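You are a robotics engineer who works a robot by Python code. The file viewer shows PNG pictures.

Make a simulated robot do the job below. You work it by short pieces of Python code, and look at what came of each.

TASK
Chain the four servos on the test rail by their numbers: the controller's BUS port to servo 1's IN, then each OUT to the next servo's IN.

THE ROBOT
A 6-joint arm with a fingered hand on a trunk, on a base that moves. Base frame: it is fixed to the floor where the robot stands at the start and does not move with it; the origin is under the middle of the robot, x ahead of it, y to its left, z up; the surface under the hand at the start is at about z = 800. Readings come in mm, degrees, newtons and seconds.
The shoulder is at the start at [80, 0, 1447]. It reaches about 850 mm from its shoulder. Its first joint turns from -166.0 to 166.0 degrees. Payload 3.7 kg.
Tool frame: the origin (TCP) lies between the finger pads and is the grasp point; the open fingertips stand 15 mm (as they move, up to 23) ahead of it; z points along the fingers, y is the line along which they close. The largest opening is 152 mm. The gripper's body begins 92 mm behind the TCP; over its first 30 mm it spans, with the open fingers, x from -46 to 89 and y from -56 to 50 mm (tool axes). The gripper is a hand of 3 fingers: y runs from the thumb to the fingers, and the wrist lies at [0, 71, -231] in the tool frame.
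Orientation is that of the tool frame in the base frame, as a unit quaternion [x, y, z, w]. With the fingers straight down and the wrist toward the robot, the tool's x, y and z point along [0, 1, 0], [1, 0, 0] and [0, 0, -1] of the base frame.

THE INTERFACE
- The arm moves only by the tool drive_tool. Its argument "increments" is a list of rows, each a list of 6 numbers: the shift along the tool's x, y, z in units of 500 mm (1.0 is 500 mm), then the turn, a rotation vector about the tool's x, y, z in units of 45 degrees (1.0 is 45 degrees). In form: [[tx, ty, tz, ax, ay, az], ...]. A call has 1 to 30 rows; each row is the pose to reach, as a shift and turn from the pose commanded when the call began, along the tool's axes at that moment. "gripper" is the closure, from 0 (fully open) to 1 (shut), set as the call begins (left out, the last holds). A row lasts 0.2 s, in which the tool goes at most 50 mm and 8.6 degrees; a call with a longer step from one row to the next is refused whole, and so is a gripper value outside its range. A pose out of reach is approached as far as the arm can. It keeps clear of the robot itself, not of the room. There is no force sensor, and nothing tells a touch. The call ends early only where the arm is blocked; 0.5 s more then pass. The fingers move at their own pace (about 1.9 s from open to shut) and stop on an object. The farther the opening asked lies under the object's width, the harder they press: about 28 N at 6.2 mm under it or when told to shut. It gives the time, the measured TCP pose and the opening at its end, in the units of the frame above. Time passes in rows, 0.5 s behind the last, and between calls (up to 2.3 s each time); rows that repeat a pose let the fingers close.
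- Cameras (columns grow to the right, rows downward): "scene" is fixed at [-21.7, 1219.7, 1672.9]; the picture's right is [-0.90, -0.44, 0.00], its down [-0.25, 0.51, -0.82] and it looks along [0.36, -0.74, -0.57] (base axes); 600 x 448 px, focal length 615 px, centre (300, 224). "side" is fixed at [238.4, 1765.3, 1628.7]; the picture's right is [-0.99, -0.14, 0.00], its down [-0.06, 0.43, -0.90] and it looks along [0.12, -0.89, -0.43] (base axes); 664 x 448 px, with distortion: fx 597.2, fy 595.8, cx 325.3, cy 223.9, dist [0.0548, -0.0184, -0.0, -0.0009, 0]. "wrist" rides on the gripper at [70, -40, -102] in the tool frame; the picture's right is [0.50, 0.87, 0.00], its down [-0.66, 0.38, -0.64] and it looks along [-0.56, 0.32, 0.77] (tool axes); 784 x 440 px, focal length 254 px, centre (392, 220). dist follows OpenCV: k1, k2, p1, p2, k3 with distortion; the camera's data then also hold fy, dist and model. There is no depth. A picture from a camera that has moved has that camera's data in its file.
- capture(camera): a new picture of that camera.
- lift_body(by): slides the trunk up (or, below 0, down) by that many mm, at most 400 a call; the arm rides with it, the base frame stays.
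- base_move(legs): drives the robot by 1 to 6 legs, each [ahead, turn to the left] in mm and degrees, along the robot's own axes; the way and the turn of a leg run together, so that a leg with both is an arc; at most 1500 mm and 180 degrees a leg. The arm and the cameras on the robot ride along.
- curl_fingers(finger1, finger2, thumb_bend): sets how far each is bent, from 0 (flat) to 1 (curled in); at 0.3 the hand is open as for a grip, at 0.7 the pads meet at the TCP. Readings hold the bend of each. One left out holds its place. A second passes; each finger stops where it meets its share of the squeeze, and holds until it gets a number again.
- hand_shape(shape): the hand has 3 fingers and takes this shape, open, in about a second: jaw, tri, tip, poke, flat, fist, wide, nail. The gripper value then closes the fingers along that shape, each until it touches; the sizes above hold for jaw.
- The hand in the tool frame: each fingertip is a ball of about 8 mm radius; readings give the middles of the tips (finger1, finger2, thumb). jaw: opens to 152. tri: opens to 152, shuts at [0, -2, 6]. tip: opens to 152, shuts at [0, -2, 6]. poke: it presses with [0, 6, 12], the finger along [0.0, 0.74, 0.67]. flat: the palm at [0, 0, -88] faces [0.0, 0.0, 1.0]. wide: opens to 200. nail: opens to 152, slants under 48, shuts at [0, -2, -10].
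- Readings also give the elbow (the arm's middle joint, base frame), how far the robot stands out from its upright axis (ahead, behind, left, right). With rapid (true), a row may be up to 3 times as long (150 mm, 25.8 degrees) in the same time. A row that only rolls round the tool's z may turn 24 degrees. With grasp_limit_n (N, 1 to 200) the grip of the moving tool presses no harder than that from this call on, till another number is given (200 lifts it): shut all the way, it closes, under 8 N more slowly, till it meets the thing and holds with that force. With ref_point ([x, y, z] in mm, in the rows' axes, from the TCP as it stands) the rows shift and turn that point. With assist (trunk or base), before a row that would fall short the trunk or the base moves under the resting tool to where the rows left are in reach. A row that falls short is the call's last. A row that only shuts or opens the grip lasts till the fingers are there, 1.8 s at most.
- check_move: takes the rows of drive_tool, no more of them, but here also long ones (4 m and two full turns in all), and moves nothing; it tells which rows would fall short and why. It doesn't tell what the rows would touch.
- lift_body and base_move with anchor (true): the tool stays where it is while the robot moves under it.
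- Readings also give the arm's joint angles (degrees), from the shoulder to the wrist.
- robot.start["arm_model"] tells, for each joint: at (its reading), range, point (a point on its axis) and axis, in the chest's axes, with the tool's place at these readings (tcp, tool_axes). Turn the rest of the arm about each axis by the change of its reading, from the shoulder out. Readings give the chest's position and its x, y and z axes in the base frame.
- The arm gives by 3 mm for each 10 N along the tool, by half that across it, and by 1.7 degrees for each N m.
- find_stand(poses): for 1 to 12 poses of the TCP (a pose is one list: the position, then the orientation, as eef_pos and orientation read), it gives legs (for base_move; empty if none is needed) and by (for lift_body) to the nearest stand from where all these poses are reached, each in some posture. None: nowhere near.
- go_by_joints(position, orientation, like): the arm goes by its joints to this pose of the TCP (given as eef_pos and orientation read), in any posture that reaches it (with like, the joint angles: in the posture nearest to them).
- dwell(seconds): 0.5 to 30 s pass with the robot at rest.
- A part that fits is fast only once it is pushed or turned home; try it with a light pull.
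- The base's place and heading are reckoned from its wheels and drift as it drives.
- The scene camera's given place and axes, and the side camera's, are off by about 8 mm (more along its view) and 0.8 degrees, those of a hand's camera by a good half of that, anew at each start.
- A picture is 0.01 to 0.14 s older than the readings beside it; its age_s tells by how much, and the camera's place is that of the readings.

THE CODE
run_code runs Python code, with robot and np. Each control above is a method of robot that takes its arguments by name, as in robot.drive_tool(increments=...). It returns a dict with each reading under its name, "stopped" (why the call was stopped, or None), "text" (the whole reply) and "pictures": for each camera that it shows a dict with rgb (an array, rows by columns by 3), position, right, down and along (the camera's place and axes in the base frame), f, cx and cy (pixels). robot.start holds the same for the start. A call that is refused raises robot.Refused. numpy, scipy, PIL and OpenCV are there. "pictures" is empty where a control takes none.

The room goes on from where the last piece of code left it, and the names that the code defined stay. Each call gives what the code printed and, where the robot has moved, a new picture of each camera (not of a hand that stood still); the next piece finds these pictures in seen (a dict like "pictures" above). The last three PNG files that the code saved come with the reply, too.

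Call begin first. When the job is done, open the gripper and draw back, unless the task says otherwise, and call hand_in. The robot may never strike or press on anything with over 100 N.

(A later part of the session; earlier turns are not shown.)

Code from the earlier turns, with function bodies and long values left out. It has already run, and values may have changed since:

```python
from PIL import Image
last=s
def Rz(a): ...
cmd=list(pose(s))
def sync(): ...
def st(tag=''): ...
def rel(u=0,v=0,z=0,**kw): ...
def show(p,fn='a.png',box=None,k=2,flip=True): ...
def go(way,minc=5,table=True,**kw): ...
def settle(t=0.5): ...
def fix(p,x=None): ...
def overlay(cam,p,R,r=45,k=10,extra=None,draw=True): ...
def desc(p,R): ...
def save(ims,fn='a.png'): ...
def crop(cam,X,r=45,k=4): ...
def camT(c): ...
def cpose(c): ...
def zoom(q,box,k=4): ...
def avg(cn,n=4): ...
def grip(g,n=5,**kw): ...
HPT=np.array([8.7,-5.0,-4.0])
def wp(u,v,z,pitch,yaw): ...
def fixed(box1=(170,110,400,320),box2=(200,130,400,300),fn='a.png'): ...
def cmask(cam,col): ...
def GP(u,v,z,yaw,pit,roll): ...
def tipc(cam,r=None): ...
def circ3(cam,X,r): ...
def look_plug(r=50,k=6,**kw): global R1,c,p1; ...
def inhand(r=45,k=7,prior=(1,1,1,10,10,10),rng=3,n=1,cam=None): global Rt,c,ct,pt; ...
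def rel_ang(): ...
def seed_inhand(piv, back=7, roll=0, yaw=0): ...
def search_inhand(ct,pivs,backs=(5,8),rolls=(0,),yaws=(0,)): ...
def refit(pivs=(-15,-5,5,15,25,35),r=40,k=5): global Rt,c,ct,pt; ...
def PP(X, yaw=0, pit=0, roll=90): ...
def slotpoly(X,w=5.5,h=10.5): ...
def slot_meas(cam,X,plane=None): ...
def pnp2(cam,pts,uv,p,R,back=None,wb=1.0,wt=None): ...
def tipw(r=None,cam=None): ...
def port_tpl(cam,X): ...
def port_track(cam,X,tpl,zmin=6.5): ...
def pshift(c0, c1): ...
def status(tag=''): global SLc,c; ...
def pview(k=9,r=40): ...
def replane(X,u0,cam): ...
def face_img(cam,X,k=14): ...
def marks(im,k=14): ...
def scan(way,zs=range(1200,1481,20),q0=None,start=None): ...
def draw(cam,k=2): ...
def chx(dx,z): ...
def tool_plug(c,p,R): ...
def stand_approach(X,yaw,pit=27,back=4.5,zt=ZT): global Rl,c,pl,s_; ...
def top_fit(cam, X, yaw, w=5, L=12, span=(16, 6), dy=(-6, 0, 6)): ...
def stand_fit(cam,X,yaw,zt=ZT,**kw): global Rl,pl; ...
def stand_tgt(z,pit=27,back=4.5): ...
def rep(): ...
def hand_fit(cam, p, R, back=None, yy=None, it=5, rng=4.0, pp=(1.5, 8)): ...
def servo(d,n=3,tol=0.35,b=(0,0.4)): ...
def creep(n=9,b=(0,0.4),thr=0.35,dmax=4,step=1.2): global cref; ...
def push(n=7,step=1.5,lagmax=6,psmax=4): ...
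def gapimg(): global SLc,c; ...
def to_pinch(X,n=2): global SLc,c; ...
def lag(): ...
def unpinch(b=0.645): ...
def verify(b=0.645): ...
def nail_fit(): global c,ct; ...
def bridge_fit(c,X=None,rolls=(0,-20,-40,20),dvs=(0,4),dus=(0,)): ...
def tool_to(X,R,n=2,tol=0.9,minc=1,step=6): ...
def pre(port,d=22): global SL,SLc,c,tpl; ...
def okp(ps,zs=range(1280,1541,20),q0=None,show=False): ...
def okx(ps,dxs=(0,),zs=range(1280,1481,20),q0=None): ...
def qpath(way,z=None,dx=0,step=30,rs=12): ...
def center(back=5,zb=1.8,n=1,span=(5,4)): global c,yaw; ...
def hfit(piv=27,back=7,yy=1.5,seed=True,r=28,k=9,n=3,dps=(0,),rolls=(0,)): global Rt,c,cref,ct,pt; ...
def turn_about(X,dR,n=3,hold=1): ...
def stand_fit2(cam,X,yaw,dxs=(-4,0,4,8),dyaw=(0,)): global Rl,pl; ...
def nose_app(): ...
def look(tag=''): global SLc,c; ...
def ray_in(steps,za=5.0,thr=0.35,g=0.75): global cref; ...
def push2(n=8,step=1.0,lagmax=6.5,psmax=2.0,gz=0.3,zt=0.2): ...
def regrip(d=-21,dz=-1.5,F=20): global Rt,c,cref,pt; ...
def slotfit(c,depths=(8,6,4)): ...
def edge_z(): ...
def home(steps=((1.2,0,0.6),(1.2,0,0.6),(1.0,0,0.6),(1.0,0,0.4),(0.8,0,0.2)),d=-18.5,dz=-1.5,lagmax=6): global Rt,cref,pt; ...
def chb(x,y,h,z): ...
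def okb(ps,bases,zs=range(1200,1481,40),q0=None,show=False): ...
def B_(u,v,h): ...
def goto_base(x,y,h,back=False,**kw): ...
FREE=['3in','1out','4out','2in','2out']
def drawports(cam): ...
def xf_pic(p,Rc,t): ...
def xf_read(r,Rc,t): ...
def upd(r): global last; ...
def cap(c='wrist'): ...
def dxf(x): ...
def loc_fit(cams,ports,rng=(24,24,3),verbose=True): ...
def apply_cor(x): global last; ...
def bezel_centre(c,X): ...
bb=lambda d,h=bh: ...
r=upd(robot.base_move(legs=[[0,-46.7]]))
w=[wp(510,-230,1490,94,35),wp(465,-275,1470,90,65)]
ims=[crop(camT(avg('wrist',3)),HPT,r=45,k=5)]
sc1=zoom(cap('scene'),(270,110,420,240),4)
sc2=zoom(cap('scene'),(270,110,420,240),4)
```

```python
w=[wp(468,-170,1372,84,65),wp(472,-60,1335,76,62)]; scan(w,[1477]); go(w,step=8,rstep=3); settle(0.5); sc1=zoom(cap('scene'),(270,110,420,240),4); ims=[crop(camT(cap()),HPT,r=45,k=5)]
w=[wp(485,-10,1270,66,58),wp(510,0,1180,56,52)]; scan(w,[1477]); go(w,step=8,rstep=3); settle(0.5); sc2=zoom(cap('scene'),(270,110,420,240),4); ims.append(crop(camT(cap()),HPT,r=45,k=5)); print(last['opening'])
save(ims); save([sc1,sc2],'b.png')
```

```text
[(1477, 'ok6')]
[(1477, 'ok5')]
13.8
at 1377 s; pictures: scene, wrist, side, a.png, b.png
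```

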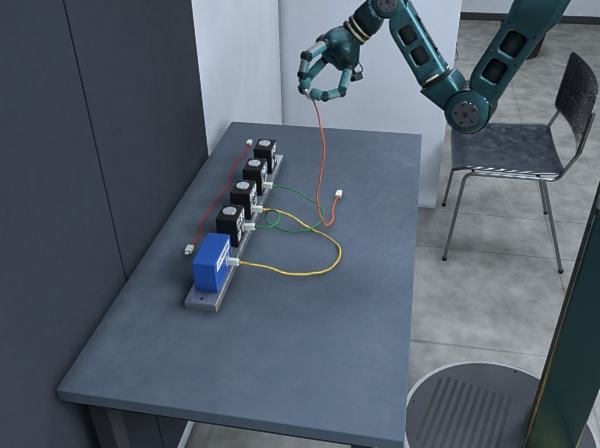

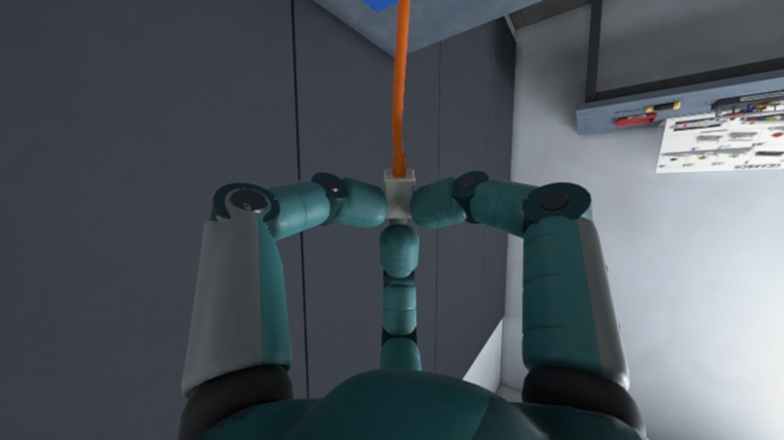

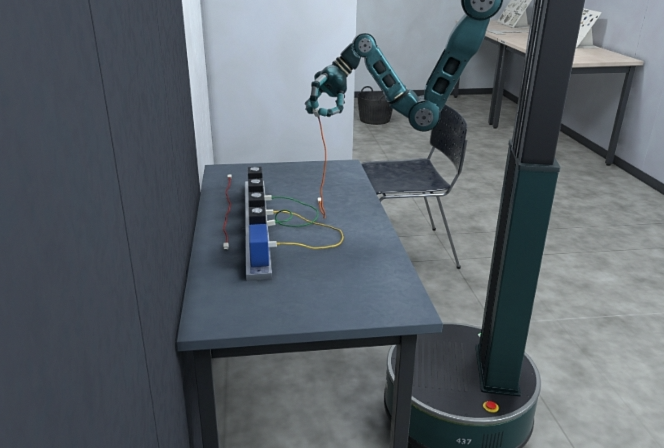

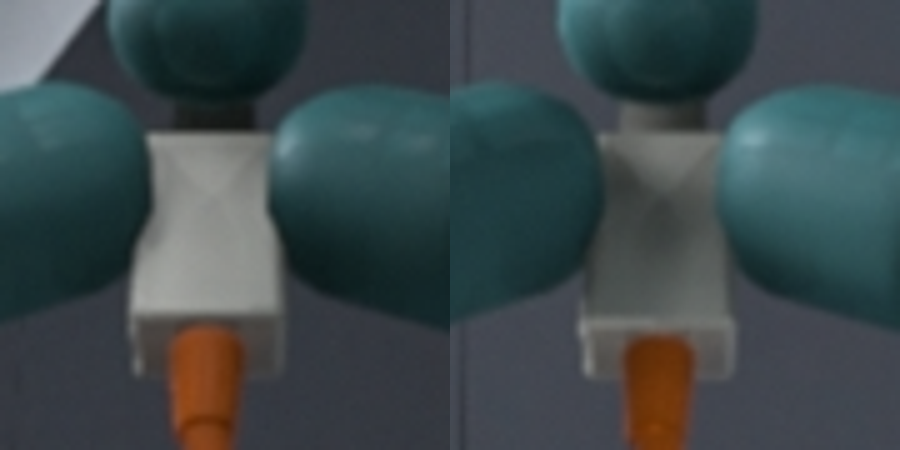

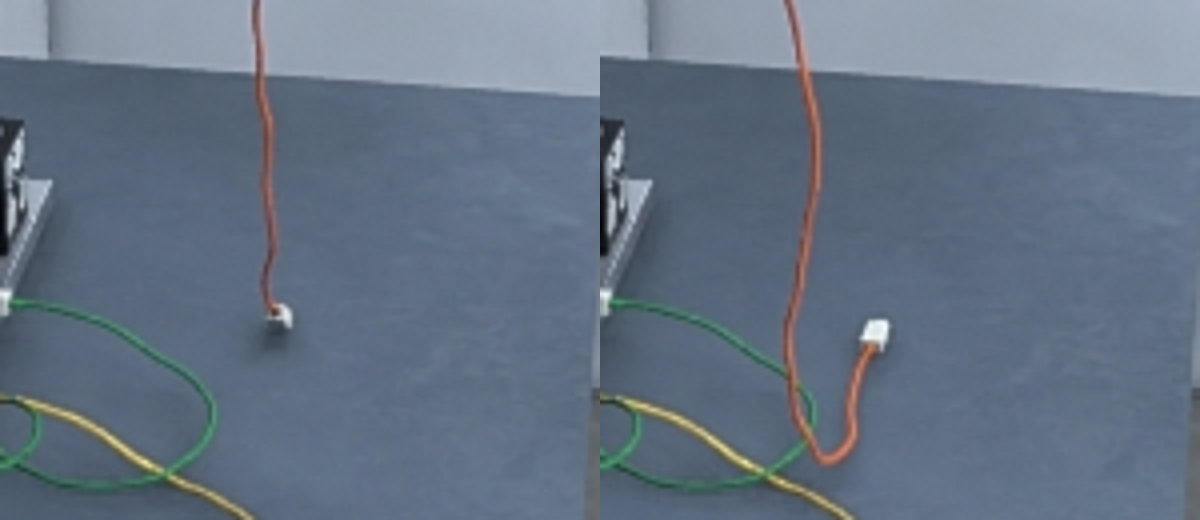

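```python
w=[wp(540,-10,1090,42,35),wp(520,10,985,22,8)]; scan(w,[1477]); go(w,step=12,rstep=4); settle(0.5); c1=fix(cap())
r=upd(robot.base_move(legs=[[122,0]],anchor=True)); print(r['stopped']); settle(); sync(); st(); print(last['robot x, y, heading'],last['opening'])
```

```text
[(1477, 'ok9')]
None
 t 1386.1 T [535.25   7.34 984.4 ] err [0. 0. 0.] rerr [0. 0. 0.] open 13.7 q [ -33.1    5.     0.   108.8  -37.3 -114.8  -61.1] chest [88.22, 21.93, 1475.3]
[90.2, 21.1, -1.33] 13.7
at 1386 s; pictures: scene, wrist, side
```

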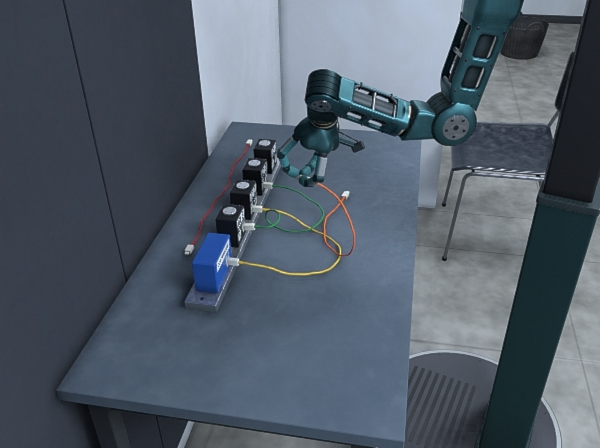

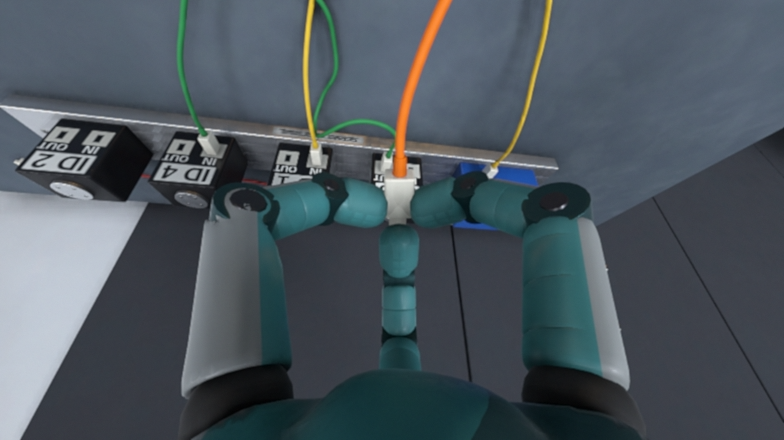

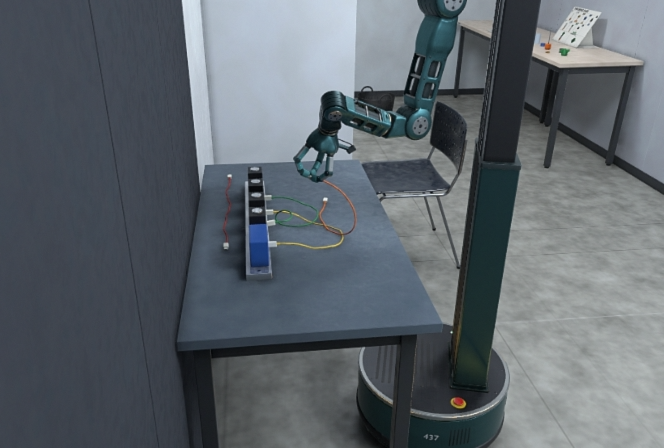

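```python
c1=fix(avg('wrist',2)); go([wp(600,-30,985,18,0)],step=12); settle(); c2=fix(avg('wrist',2)); go([wp(625,40,985,20,0)],step=12); settle(); c3=fix(avg('wrist',2))
x=loc_fit([c1,c2,c3],FREE,rng=(30,30,3)); apply_cor(x); c=fix(cap()); Image.fromarray(drawports(c)).save('a.png')
DR=[wp(720,10,1000,44,35),wp(765,10,945,40,25),wp(760,25,925,35,35),wp(735,75,922,22,62),wp(712,110,914,10,80),wp(695,128,911,0,90),wp(682,121,908,0,90)]
okb(DR,[tuple(last['robot x, y, heading'])],range(1280,1441,20))
BR=[GP(610,116,955,92,0,-30),GP(620,116,930,92,5,-60),GP(635,110,910,94,10,-78),GP(650,108,903,92,22,-83),GP(680,114,900,92,22,-84)]
okb(BR,[tuple(last['robot x, y, heading'])],range(1200,1401,20),q0=[-30,30,0,90,-30,-90,-120])
```

```text
coarse [ 3.  16.   1.2] fine [ 3.31 16.24  1.07  0.29] ['1out', '4out', '2in', '2out', '3in', '1out', '4out', '2in', '2out', '3in', '1out', '4out', '2in'] [-0.3 -0.4 -0.3 -0.3 -0.4 -0.2 -0.4 -0.2  0.4  0.2  0.5  0.5  0.9  0.7  1.2  0.8  1.3  1.1 -1.7  0.4  0.1 -1.1 -0.3 -0.9 -0.6 -0.7  0.3]
base [90.3, 26.8, -0.26]
(90.3, 26.8, -0.26) [(1280, 'ok11'), (1300, 'ok15'), (1320, 'ok18'), (1340, 'ok21'), (1360, 'ok25'), (1380, 'ok28'), (1400, 'ok32'), (1420, 'ok30'), (1440, 'ok24')]
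(90.3, 26.8, -0.26) [(1200, 'ok7'), (1220, 'ok6'), (1240, 'ok6'), (1260, 'ok6'), (1280, 'ok4'), (1300, 'ok2'), (1320, 'ok1'), (1340, 'ok0'), (1360, 2), (1380, 4), (1400, 6)]
at 1392 s; pictures: scene, wrist, side, a.png
```

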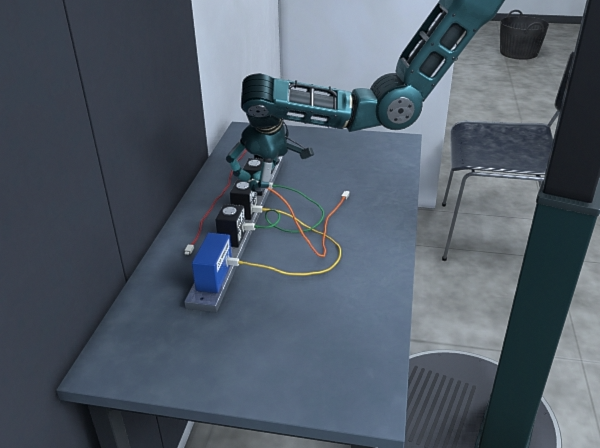

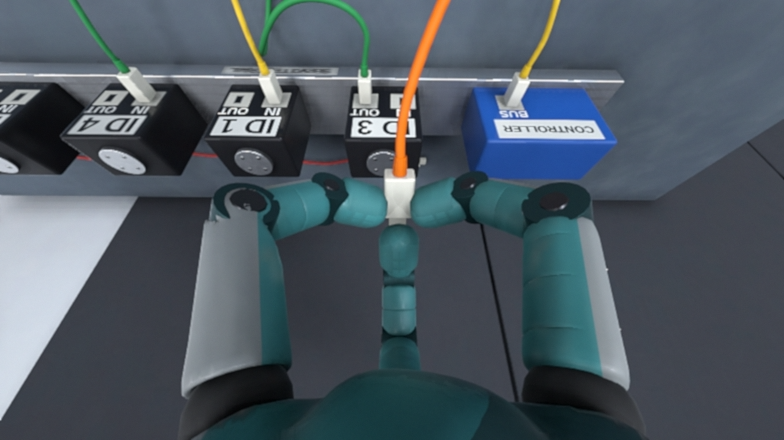

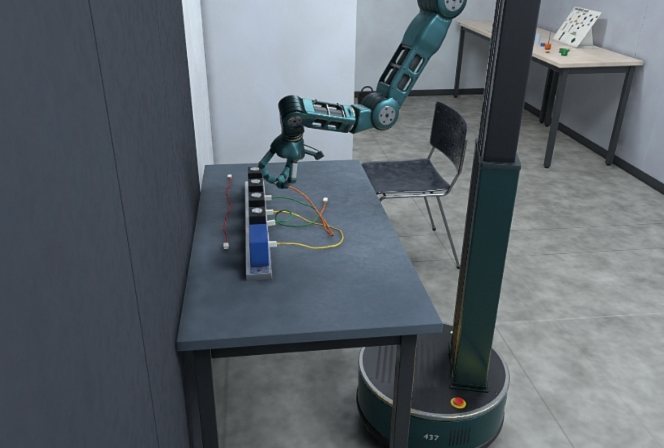

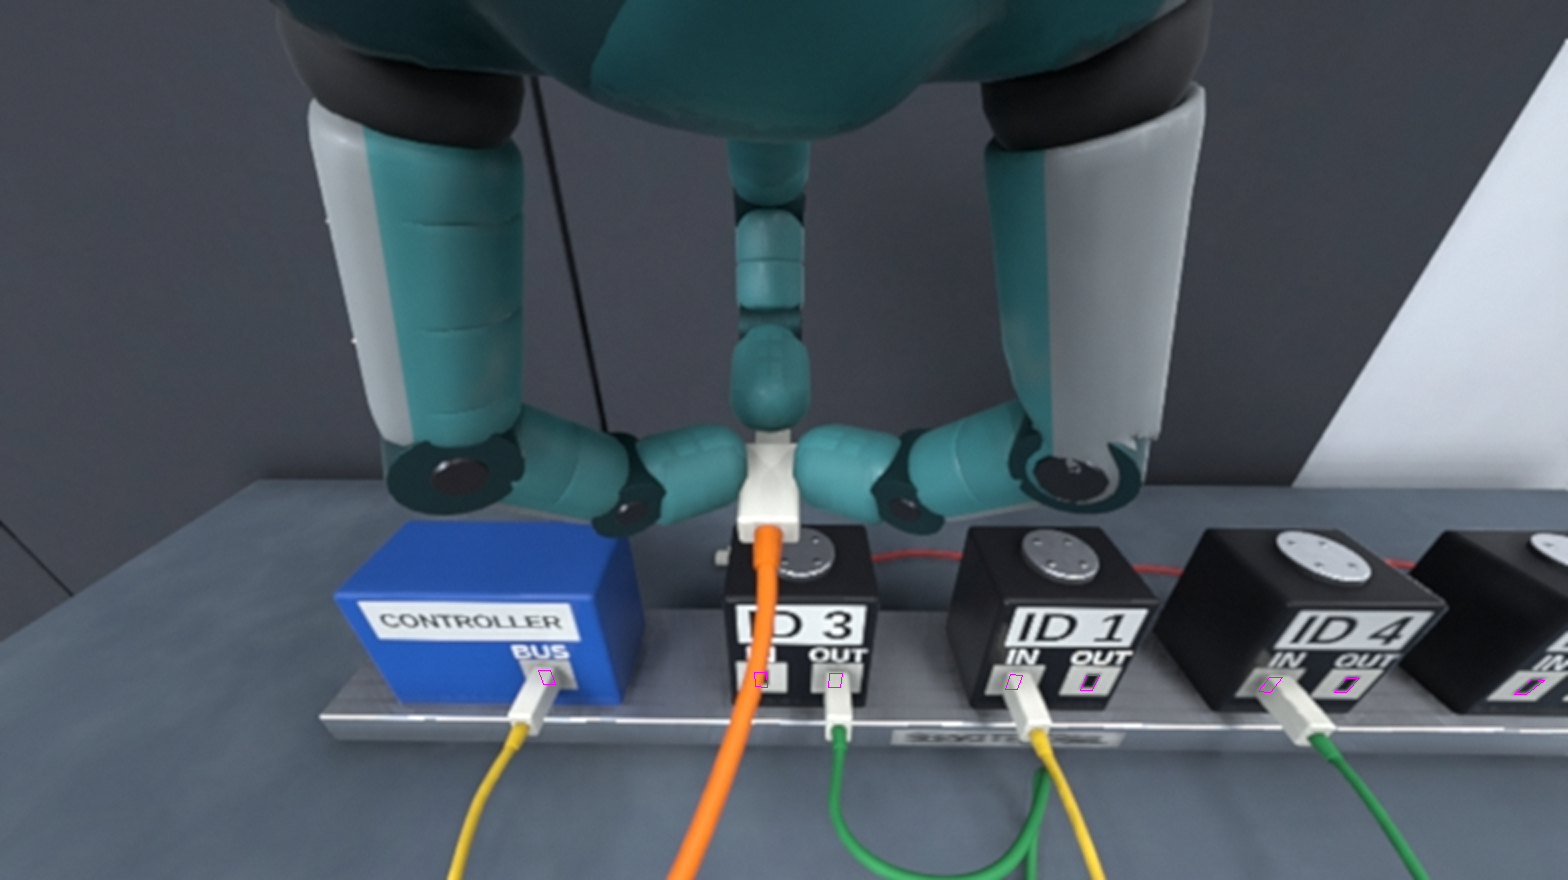

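```python
w=[wp(660,-30,1110,45,20),wp(695,-45,1195,62,25),wp(720,-20,1080,50,28),wp(730,0,1000,44,30)]; scan(w,[1420,1450,1475]); go(w,step=14,rstep=4); settle()
keep=list(cmd); upd(robot.lift_body(by=1400-last['chest position'][2],anchor=True)); settle(); sync()
go(DR[1:3],step=12,rstep=4,minc=3); settle(); print(last['opening']); fixed(); show(cap(),'b.png',k=1)
```

```text
[(1420, 18), (1450, 3), (1475, 'ok3')]
13.7
at 1406 s; pictures: scene, wrist, side, a.png, b.png
```

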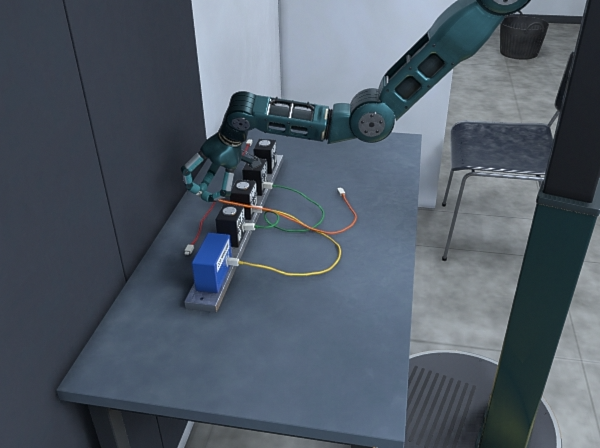

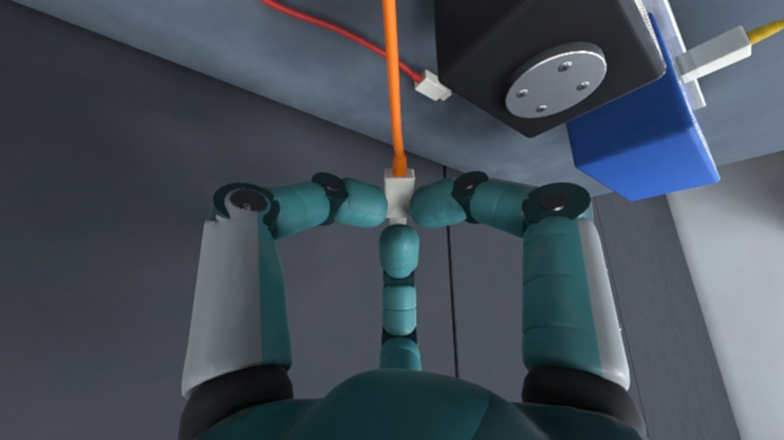

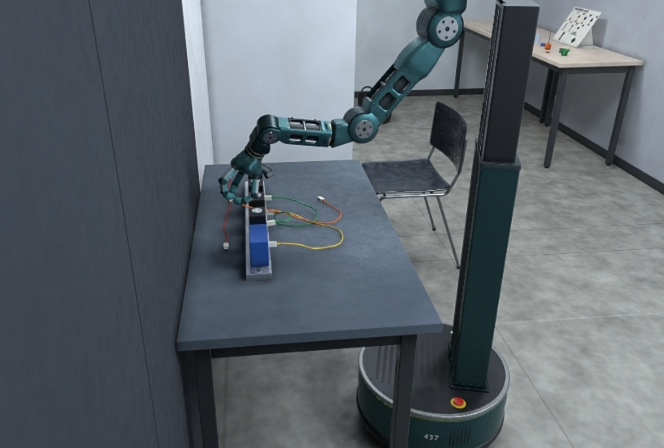

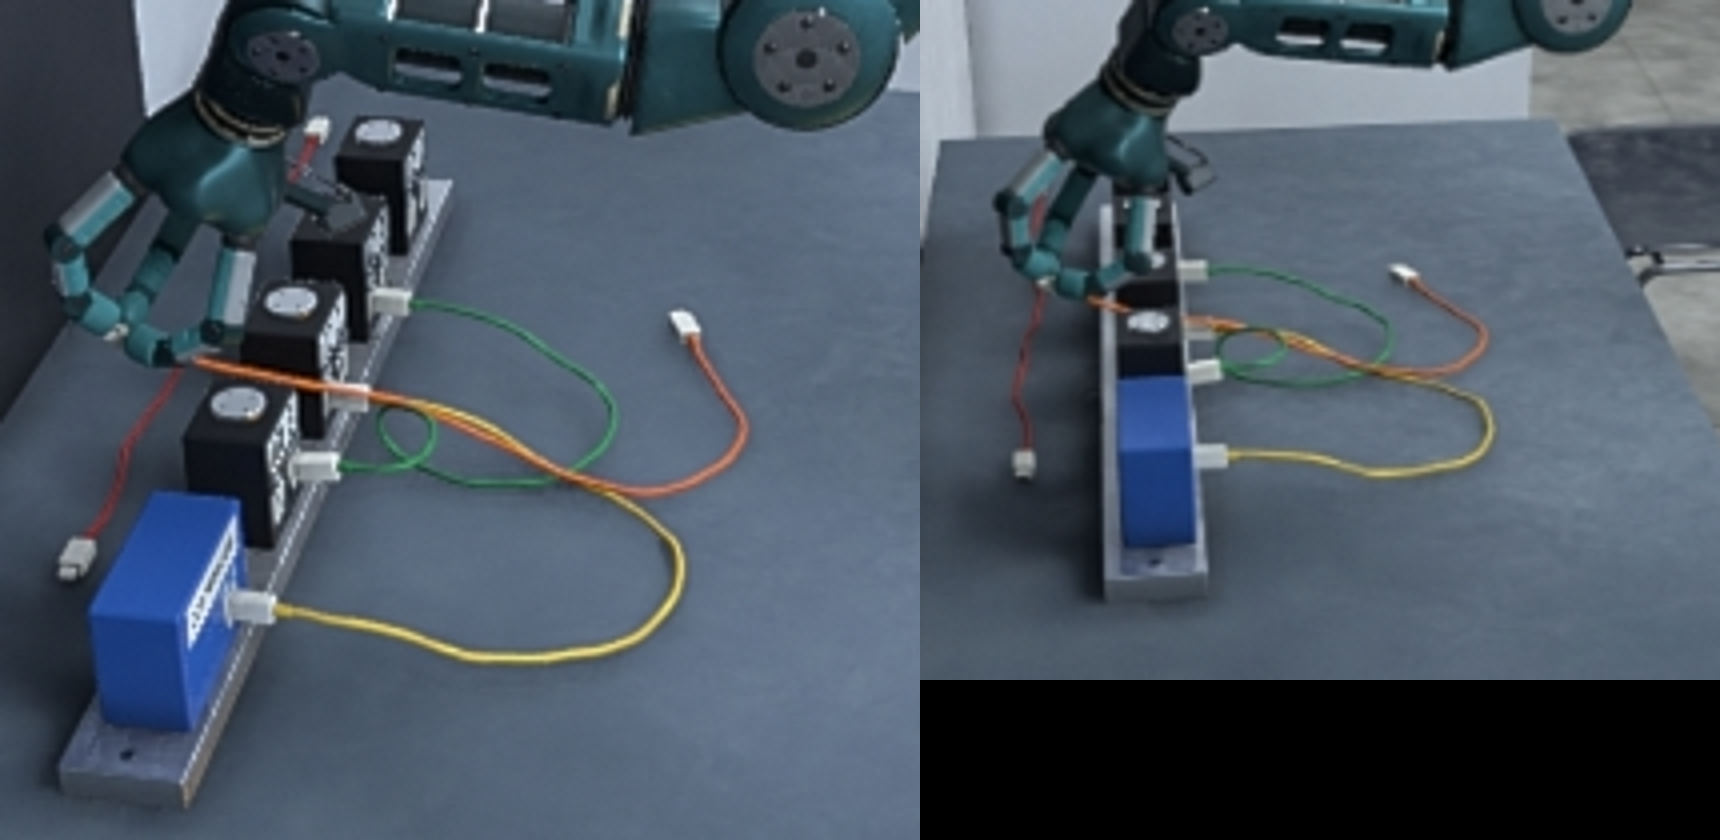

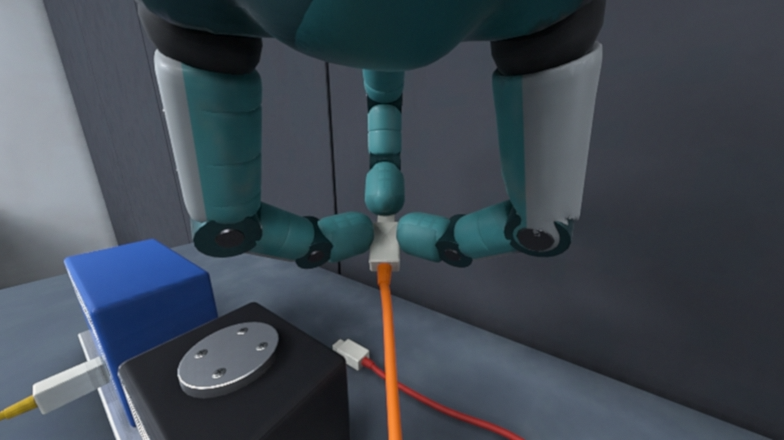

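```python
go(DR[3:],step=10,rstep=4,minc=2); settle(); print(last['opening']); a,B,im=nail_fit(); Image.fromarray(im).save('b.png'); fixed(); show(c,'c.png',k=1)
```

```text
13.7
0 [678.8 125.4 904.7] [96.1  0.4  5.9] 7 0.08
-10 [680.4 121.4 899.1] [ 90.2 -53.2  -0.8] 12 0.3
-20 [679.1 124.1 903.2] [ 95.7 -24.5   3.7] 12 0.12
10 [680.6 119.8 904.5] [89.9 -1.7 -0.9] 18 0.17
at 1411 s; pictures: scene, wrist, side, b.png, a.png, c.png
```

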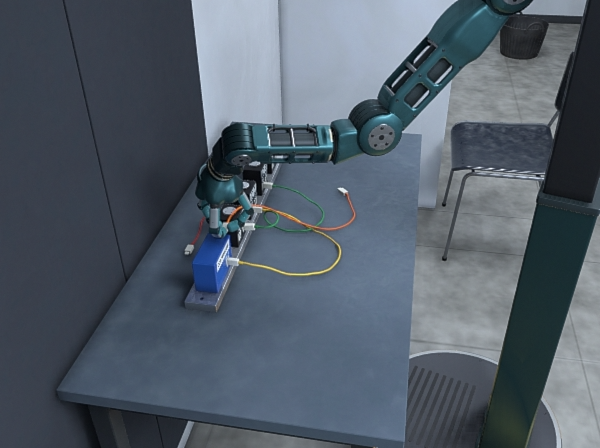

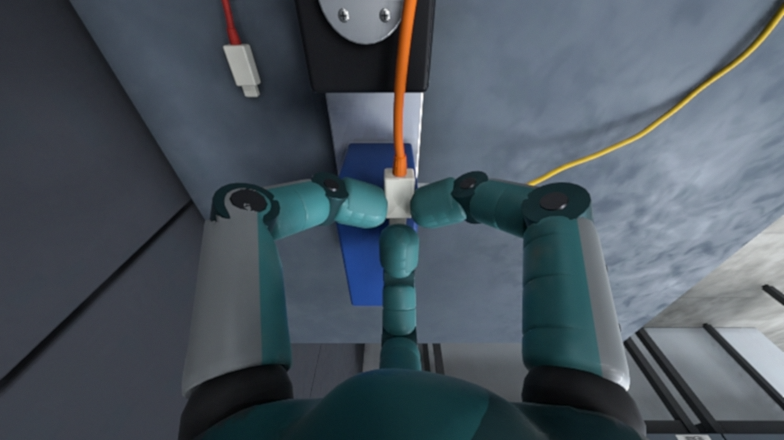

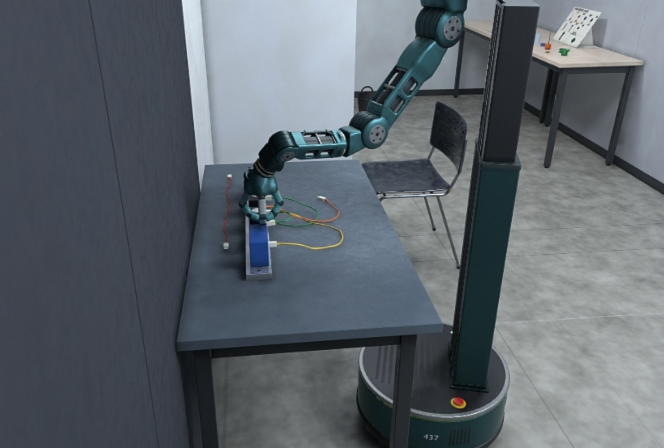

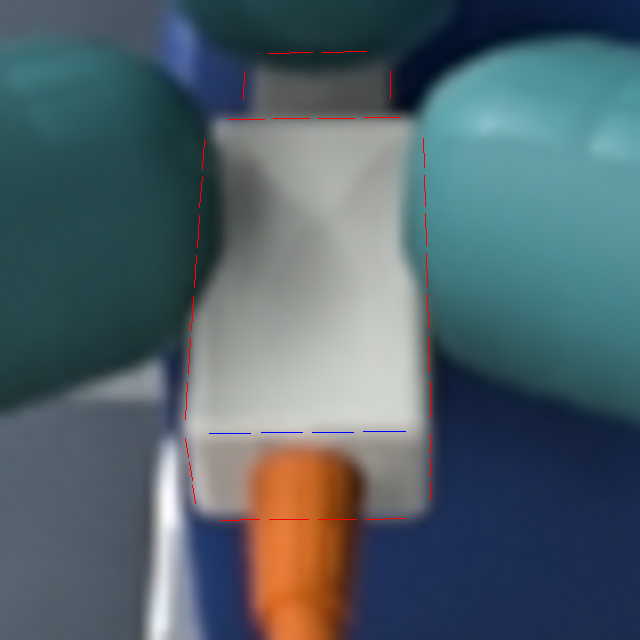

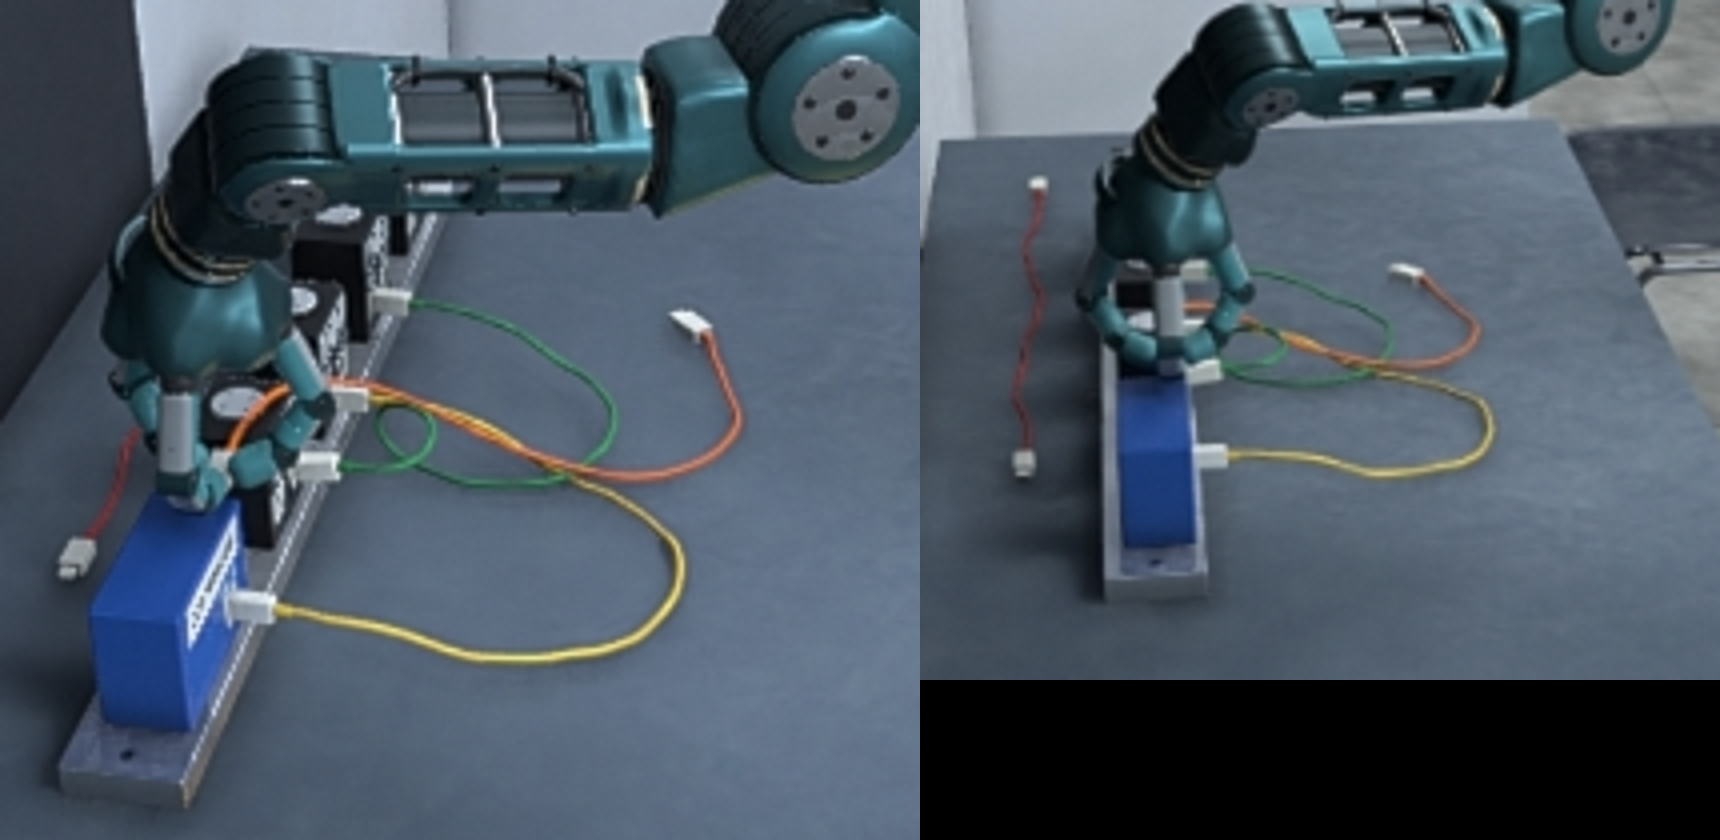

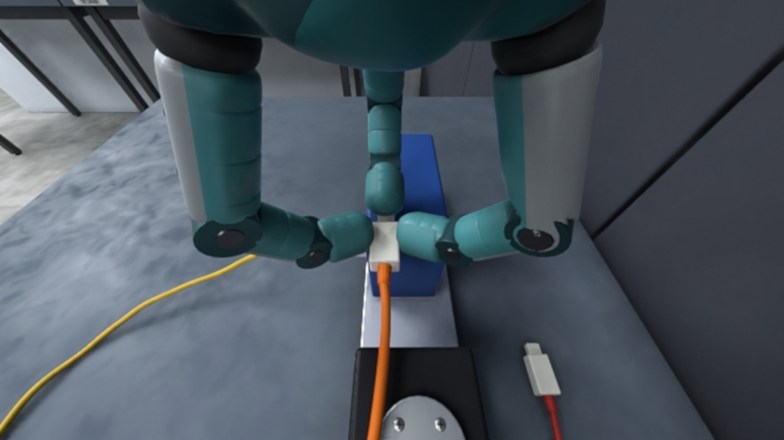

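```python
go([wp(692,120,912,0,104),wp(690,121,906,0,102)],step=5,rstep=3,minc=1.5); settle(); i1=cap()['rgb'][::-1,::-1][200:,250:530]
go([wp(683,122.5,905.5,0,96)],step=4,rstep=2,minc=1); settle(); a,B,im=nail_fit(); i2=c['rgb'][::-1,::-1][200:,250:530]
Image.fromarray(np.hstack([i1,i2])).resize((1680,720),Image.BICUBIC).save('a.png'); Image.fromarray(zoom(avg('scene',2),(190,180,310,260),8)).save('b.png')
```

```text
0 [681.6 118.6 901.8] [ 96.9 -11.7  -1.9] 17 0.28
-10 [681.7 123.  904.6] [ 93.7 -27.3   0.7] 10 0.33
-20 [681.3 122.6 904.9] [ 94.7 -25.9  -2.4] 11 0.27
10 [681.6 118.5 901.9] [ 97.  -11.7  -0.9] 16 0.27
at 1415 s; pictures: scene, wrist, side, a.png, b.png
```

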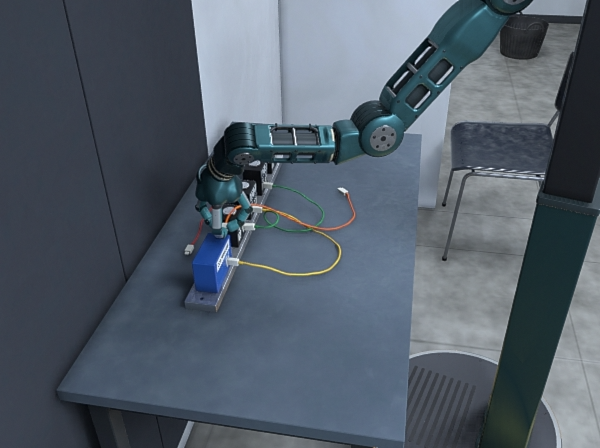

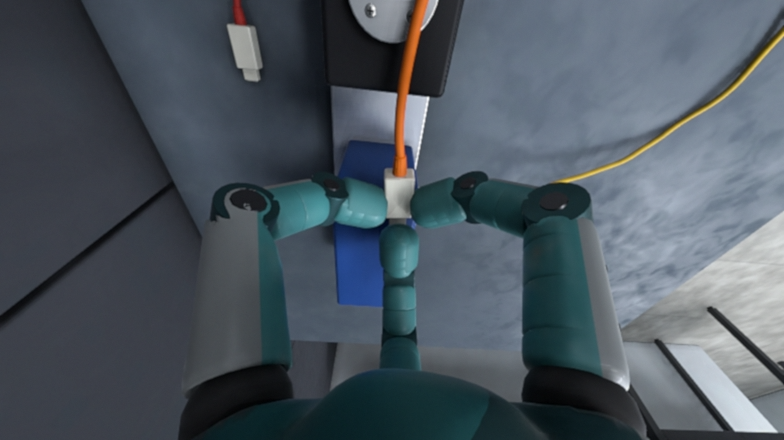

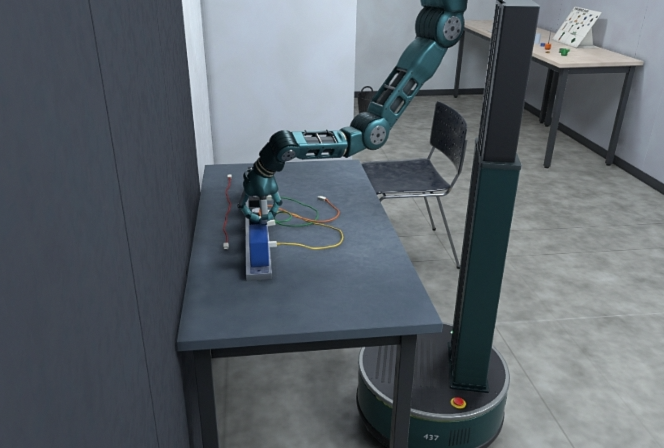

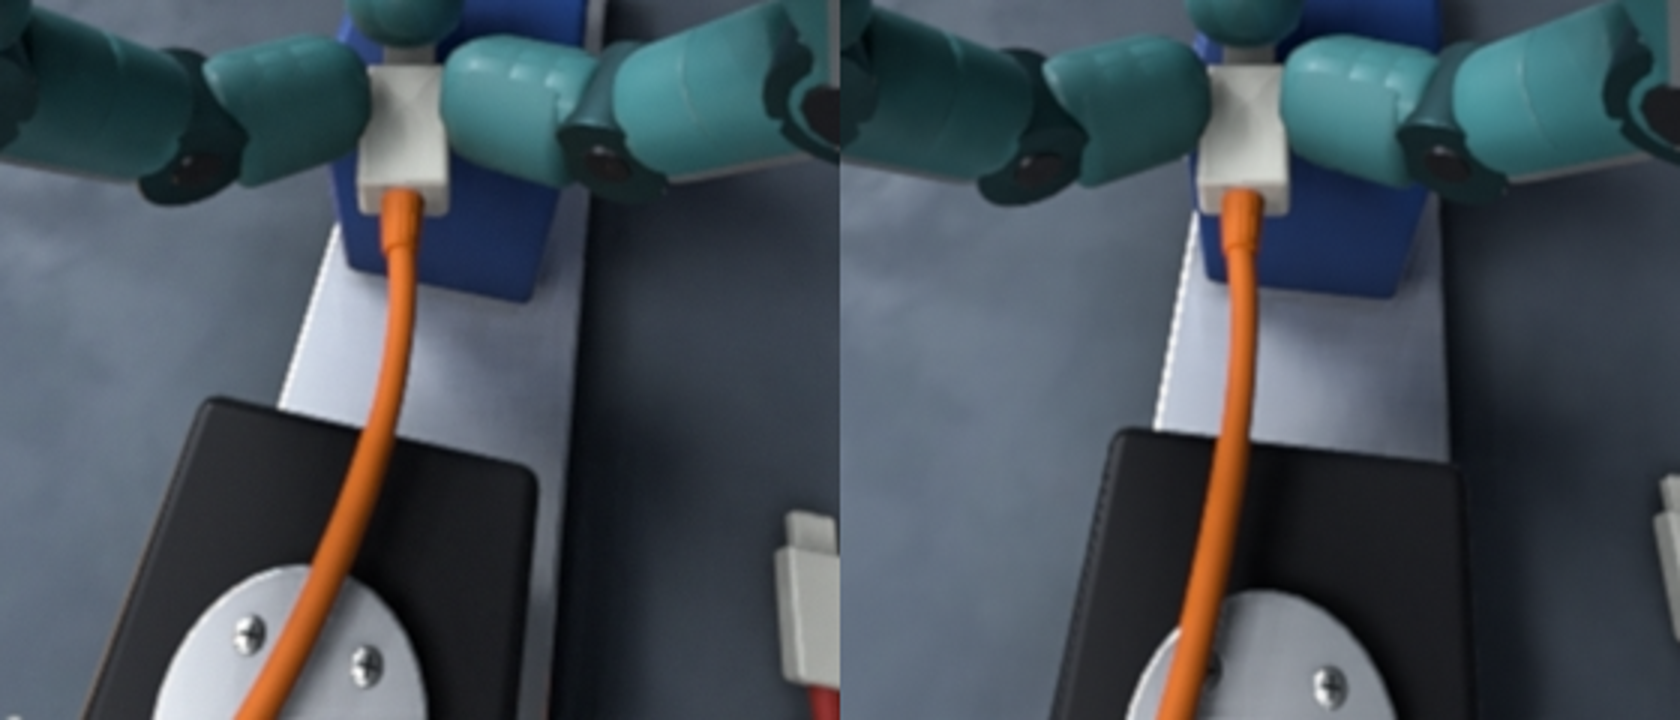

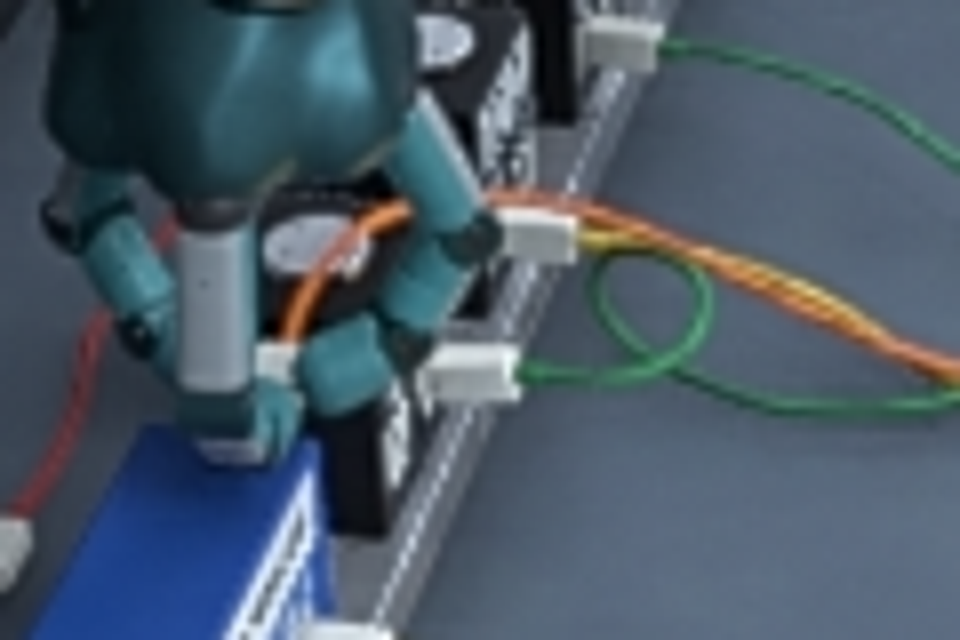

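```python
import inspect
names=[n for n,v in globals().items() if callable(v) and getattr(v,'__module__',None) in (None,'__main__',globals().get('__name__')) and hasattr(v,'__code__')]
st()
a,B,im=nail_fit()
ph,Rh=cpose(c); print(desc(Rh@a+ph,Rh@B))
show(c,'b.png',k=2)
save([im,crop(c,Rh@a+ph,r=80,k=4)])
```

```text
t 1415.4 T [682.68 130.68 902.  ] err [ 0.7 -1.8  0.5] rerr [0.   0.   0.14] open 13.7 q [ -38.1   33.3    0.    63.8  -29.5  -69.6 -130.6] chest [90.09, 27.21, 1400.9]
0 [679.6 122.3 904.3] [104.5 -27.7   2.4] 11 0.42
-10 [682.  122.1 905.9] [ 91.1 -28.5  -4.6] 14 0.54
-20 [680.8 123.  904.2] [ 97.  -25.4  -1.3] 13 0.35
10 [681.6 118.5 902. ] [ 97.1 -11.7  -0.9] 17 0.27
(array([681.58, 118.48, 901.95]), array([ 97.09, -11.67,  -0.93]))
at 1415 s; pictures: b.png, a.png
```

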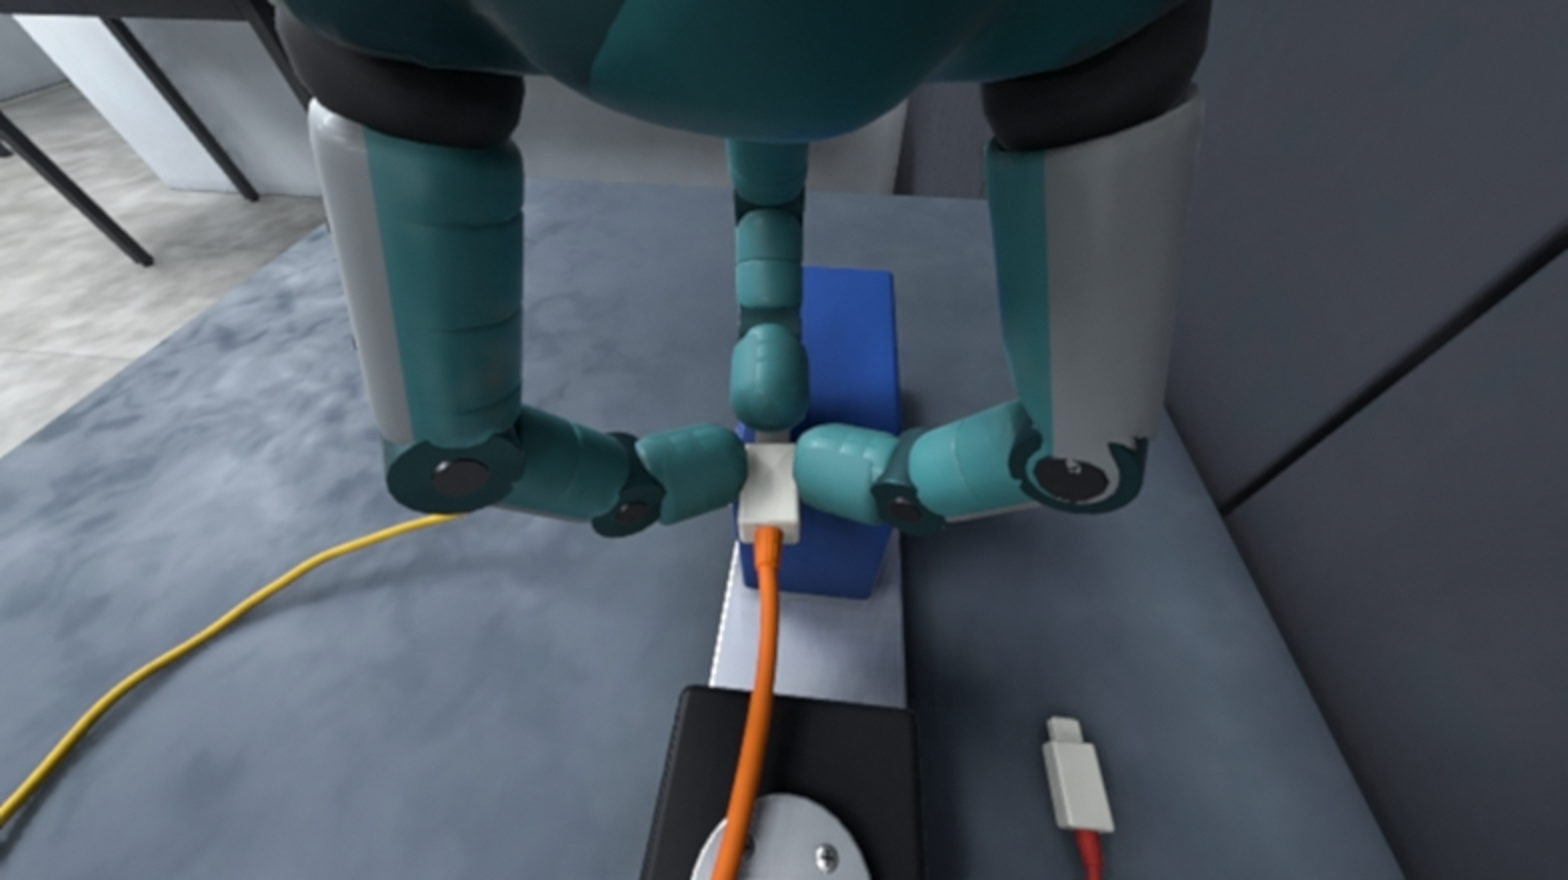

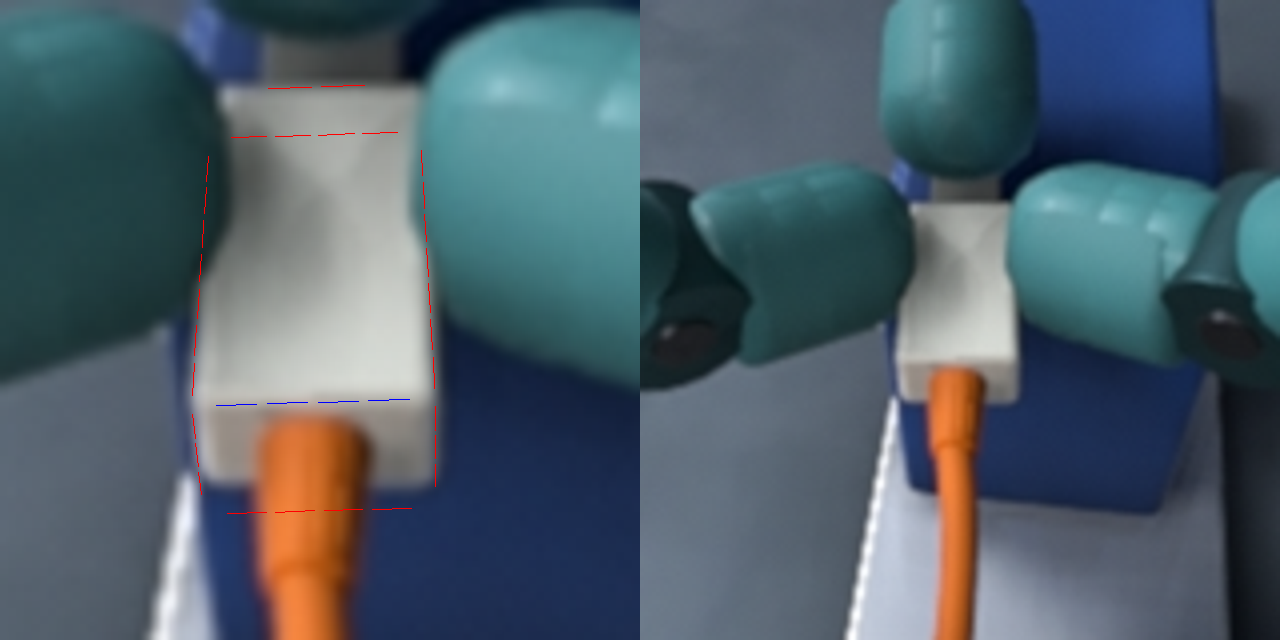

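```python
rel(0,1,-2.5,hold=2,step=4); settle(); st()
c=fix(cap()); i1=crop(camT(c),HPT,r=80,k=4)
grip(0.82,6); c=fix(cap()); i2=crop(camT(c),HPT,r=80,k=4)
rel(z=24,step=8,hold=2); settle(); c=fix(avg('wrist',2))
pl,Rl=bridge_fit(c)
save([i1,i2,overlay(c,pl,Rl,r=40,k=8)])
```

```text
t 1417.0 T [682.5 132.7 900.2] err [ 0.53 -0.78  1.2 ] rerr [-0.05  0.1   0.14] open 13.7 q [ -38.2   33.4    0.    63.1  -29.6  -69.1 -130.2] chest [90.19, 27.21, 1400.9]
(array([681.05, 123.95, 900.79]), array([ 95.45,  -6.73, -63.64])) 24 0.2
at 1421 s; pictures: scene, wrist, side, a.png
```

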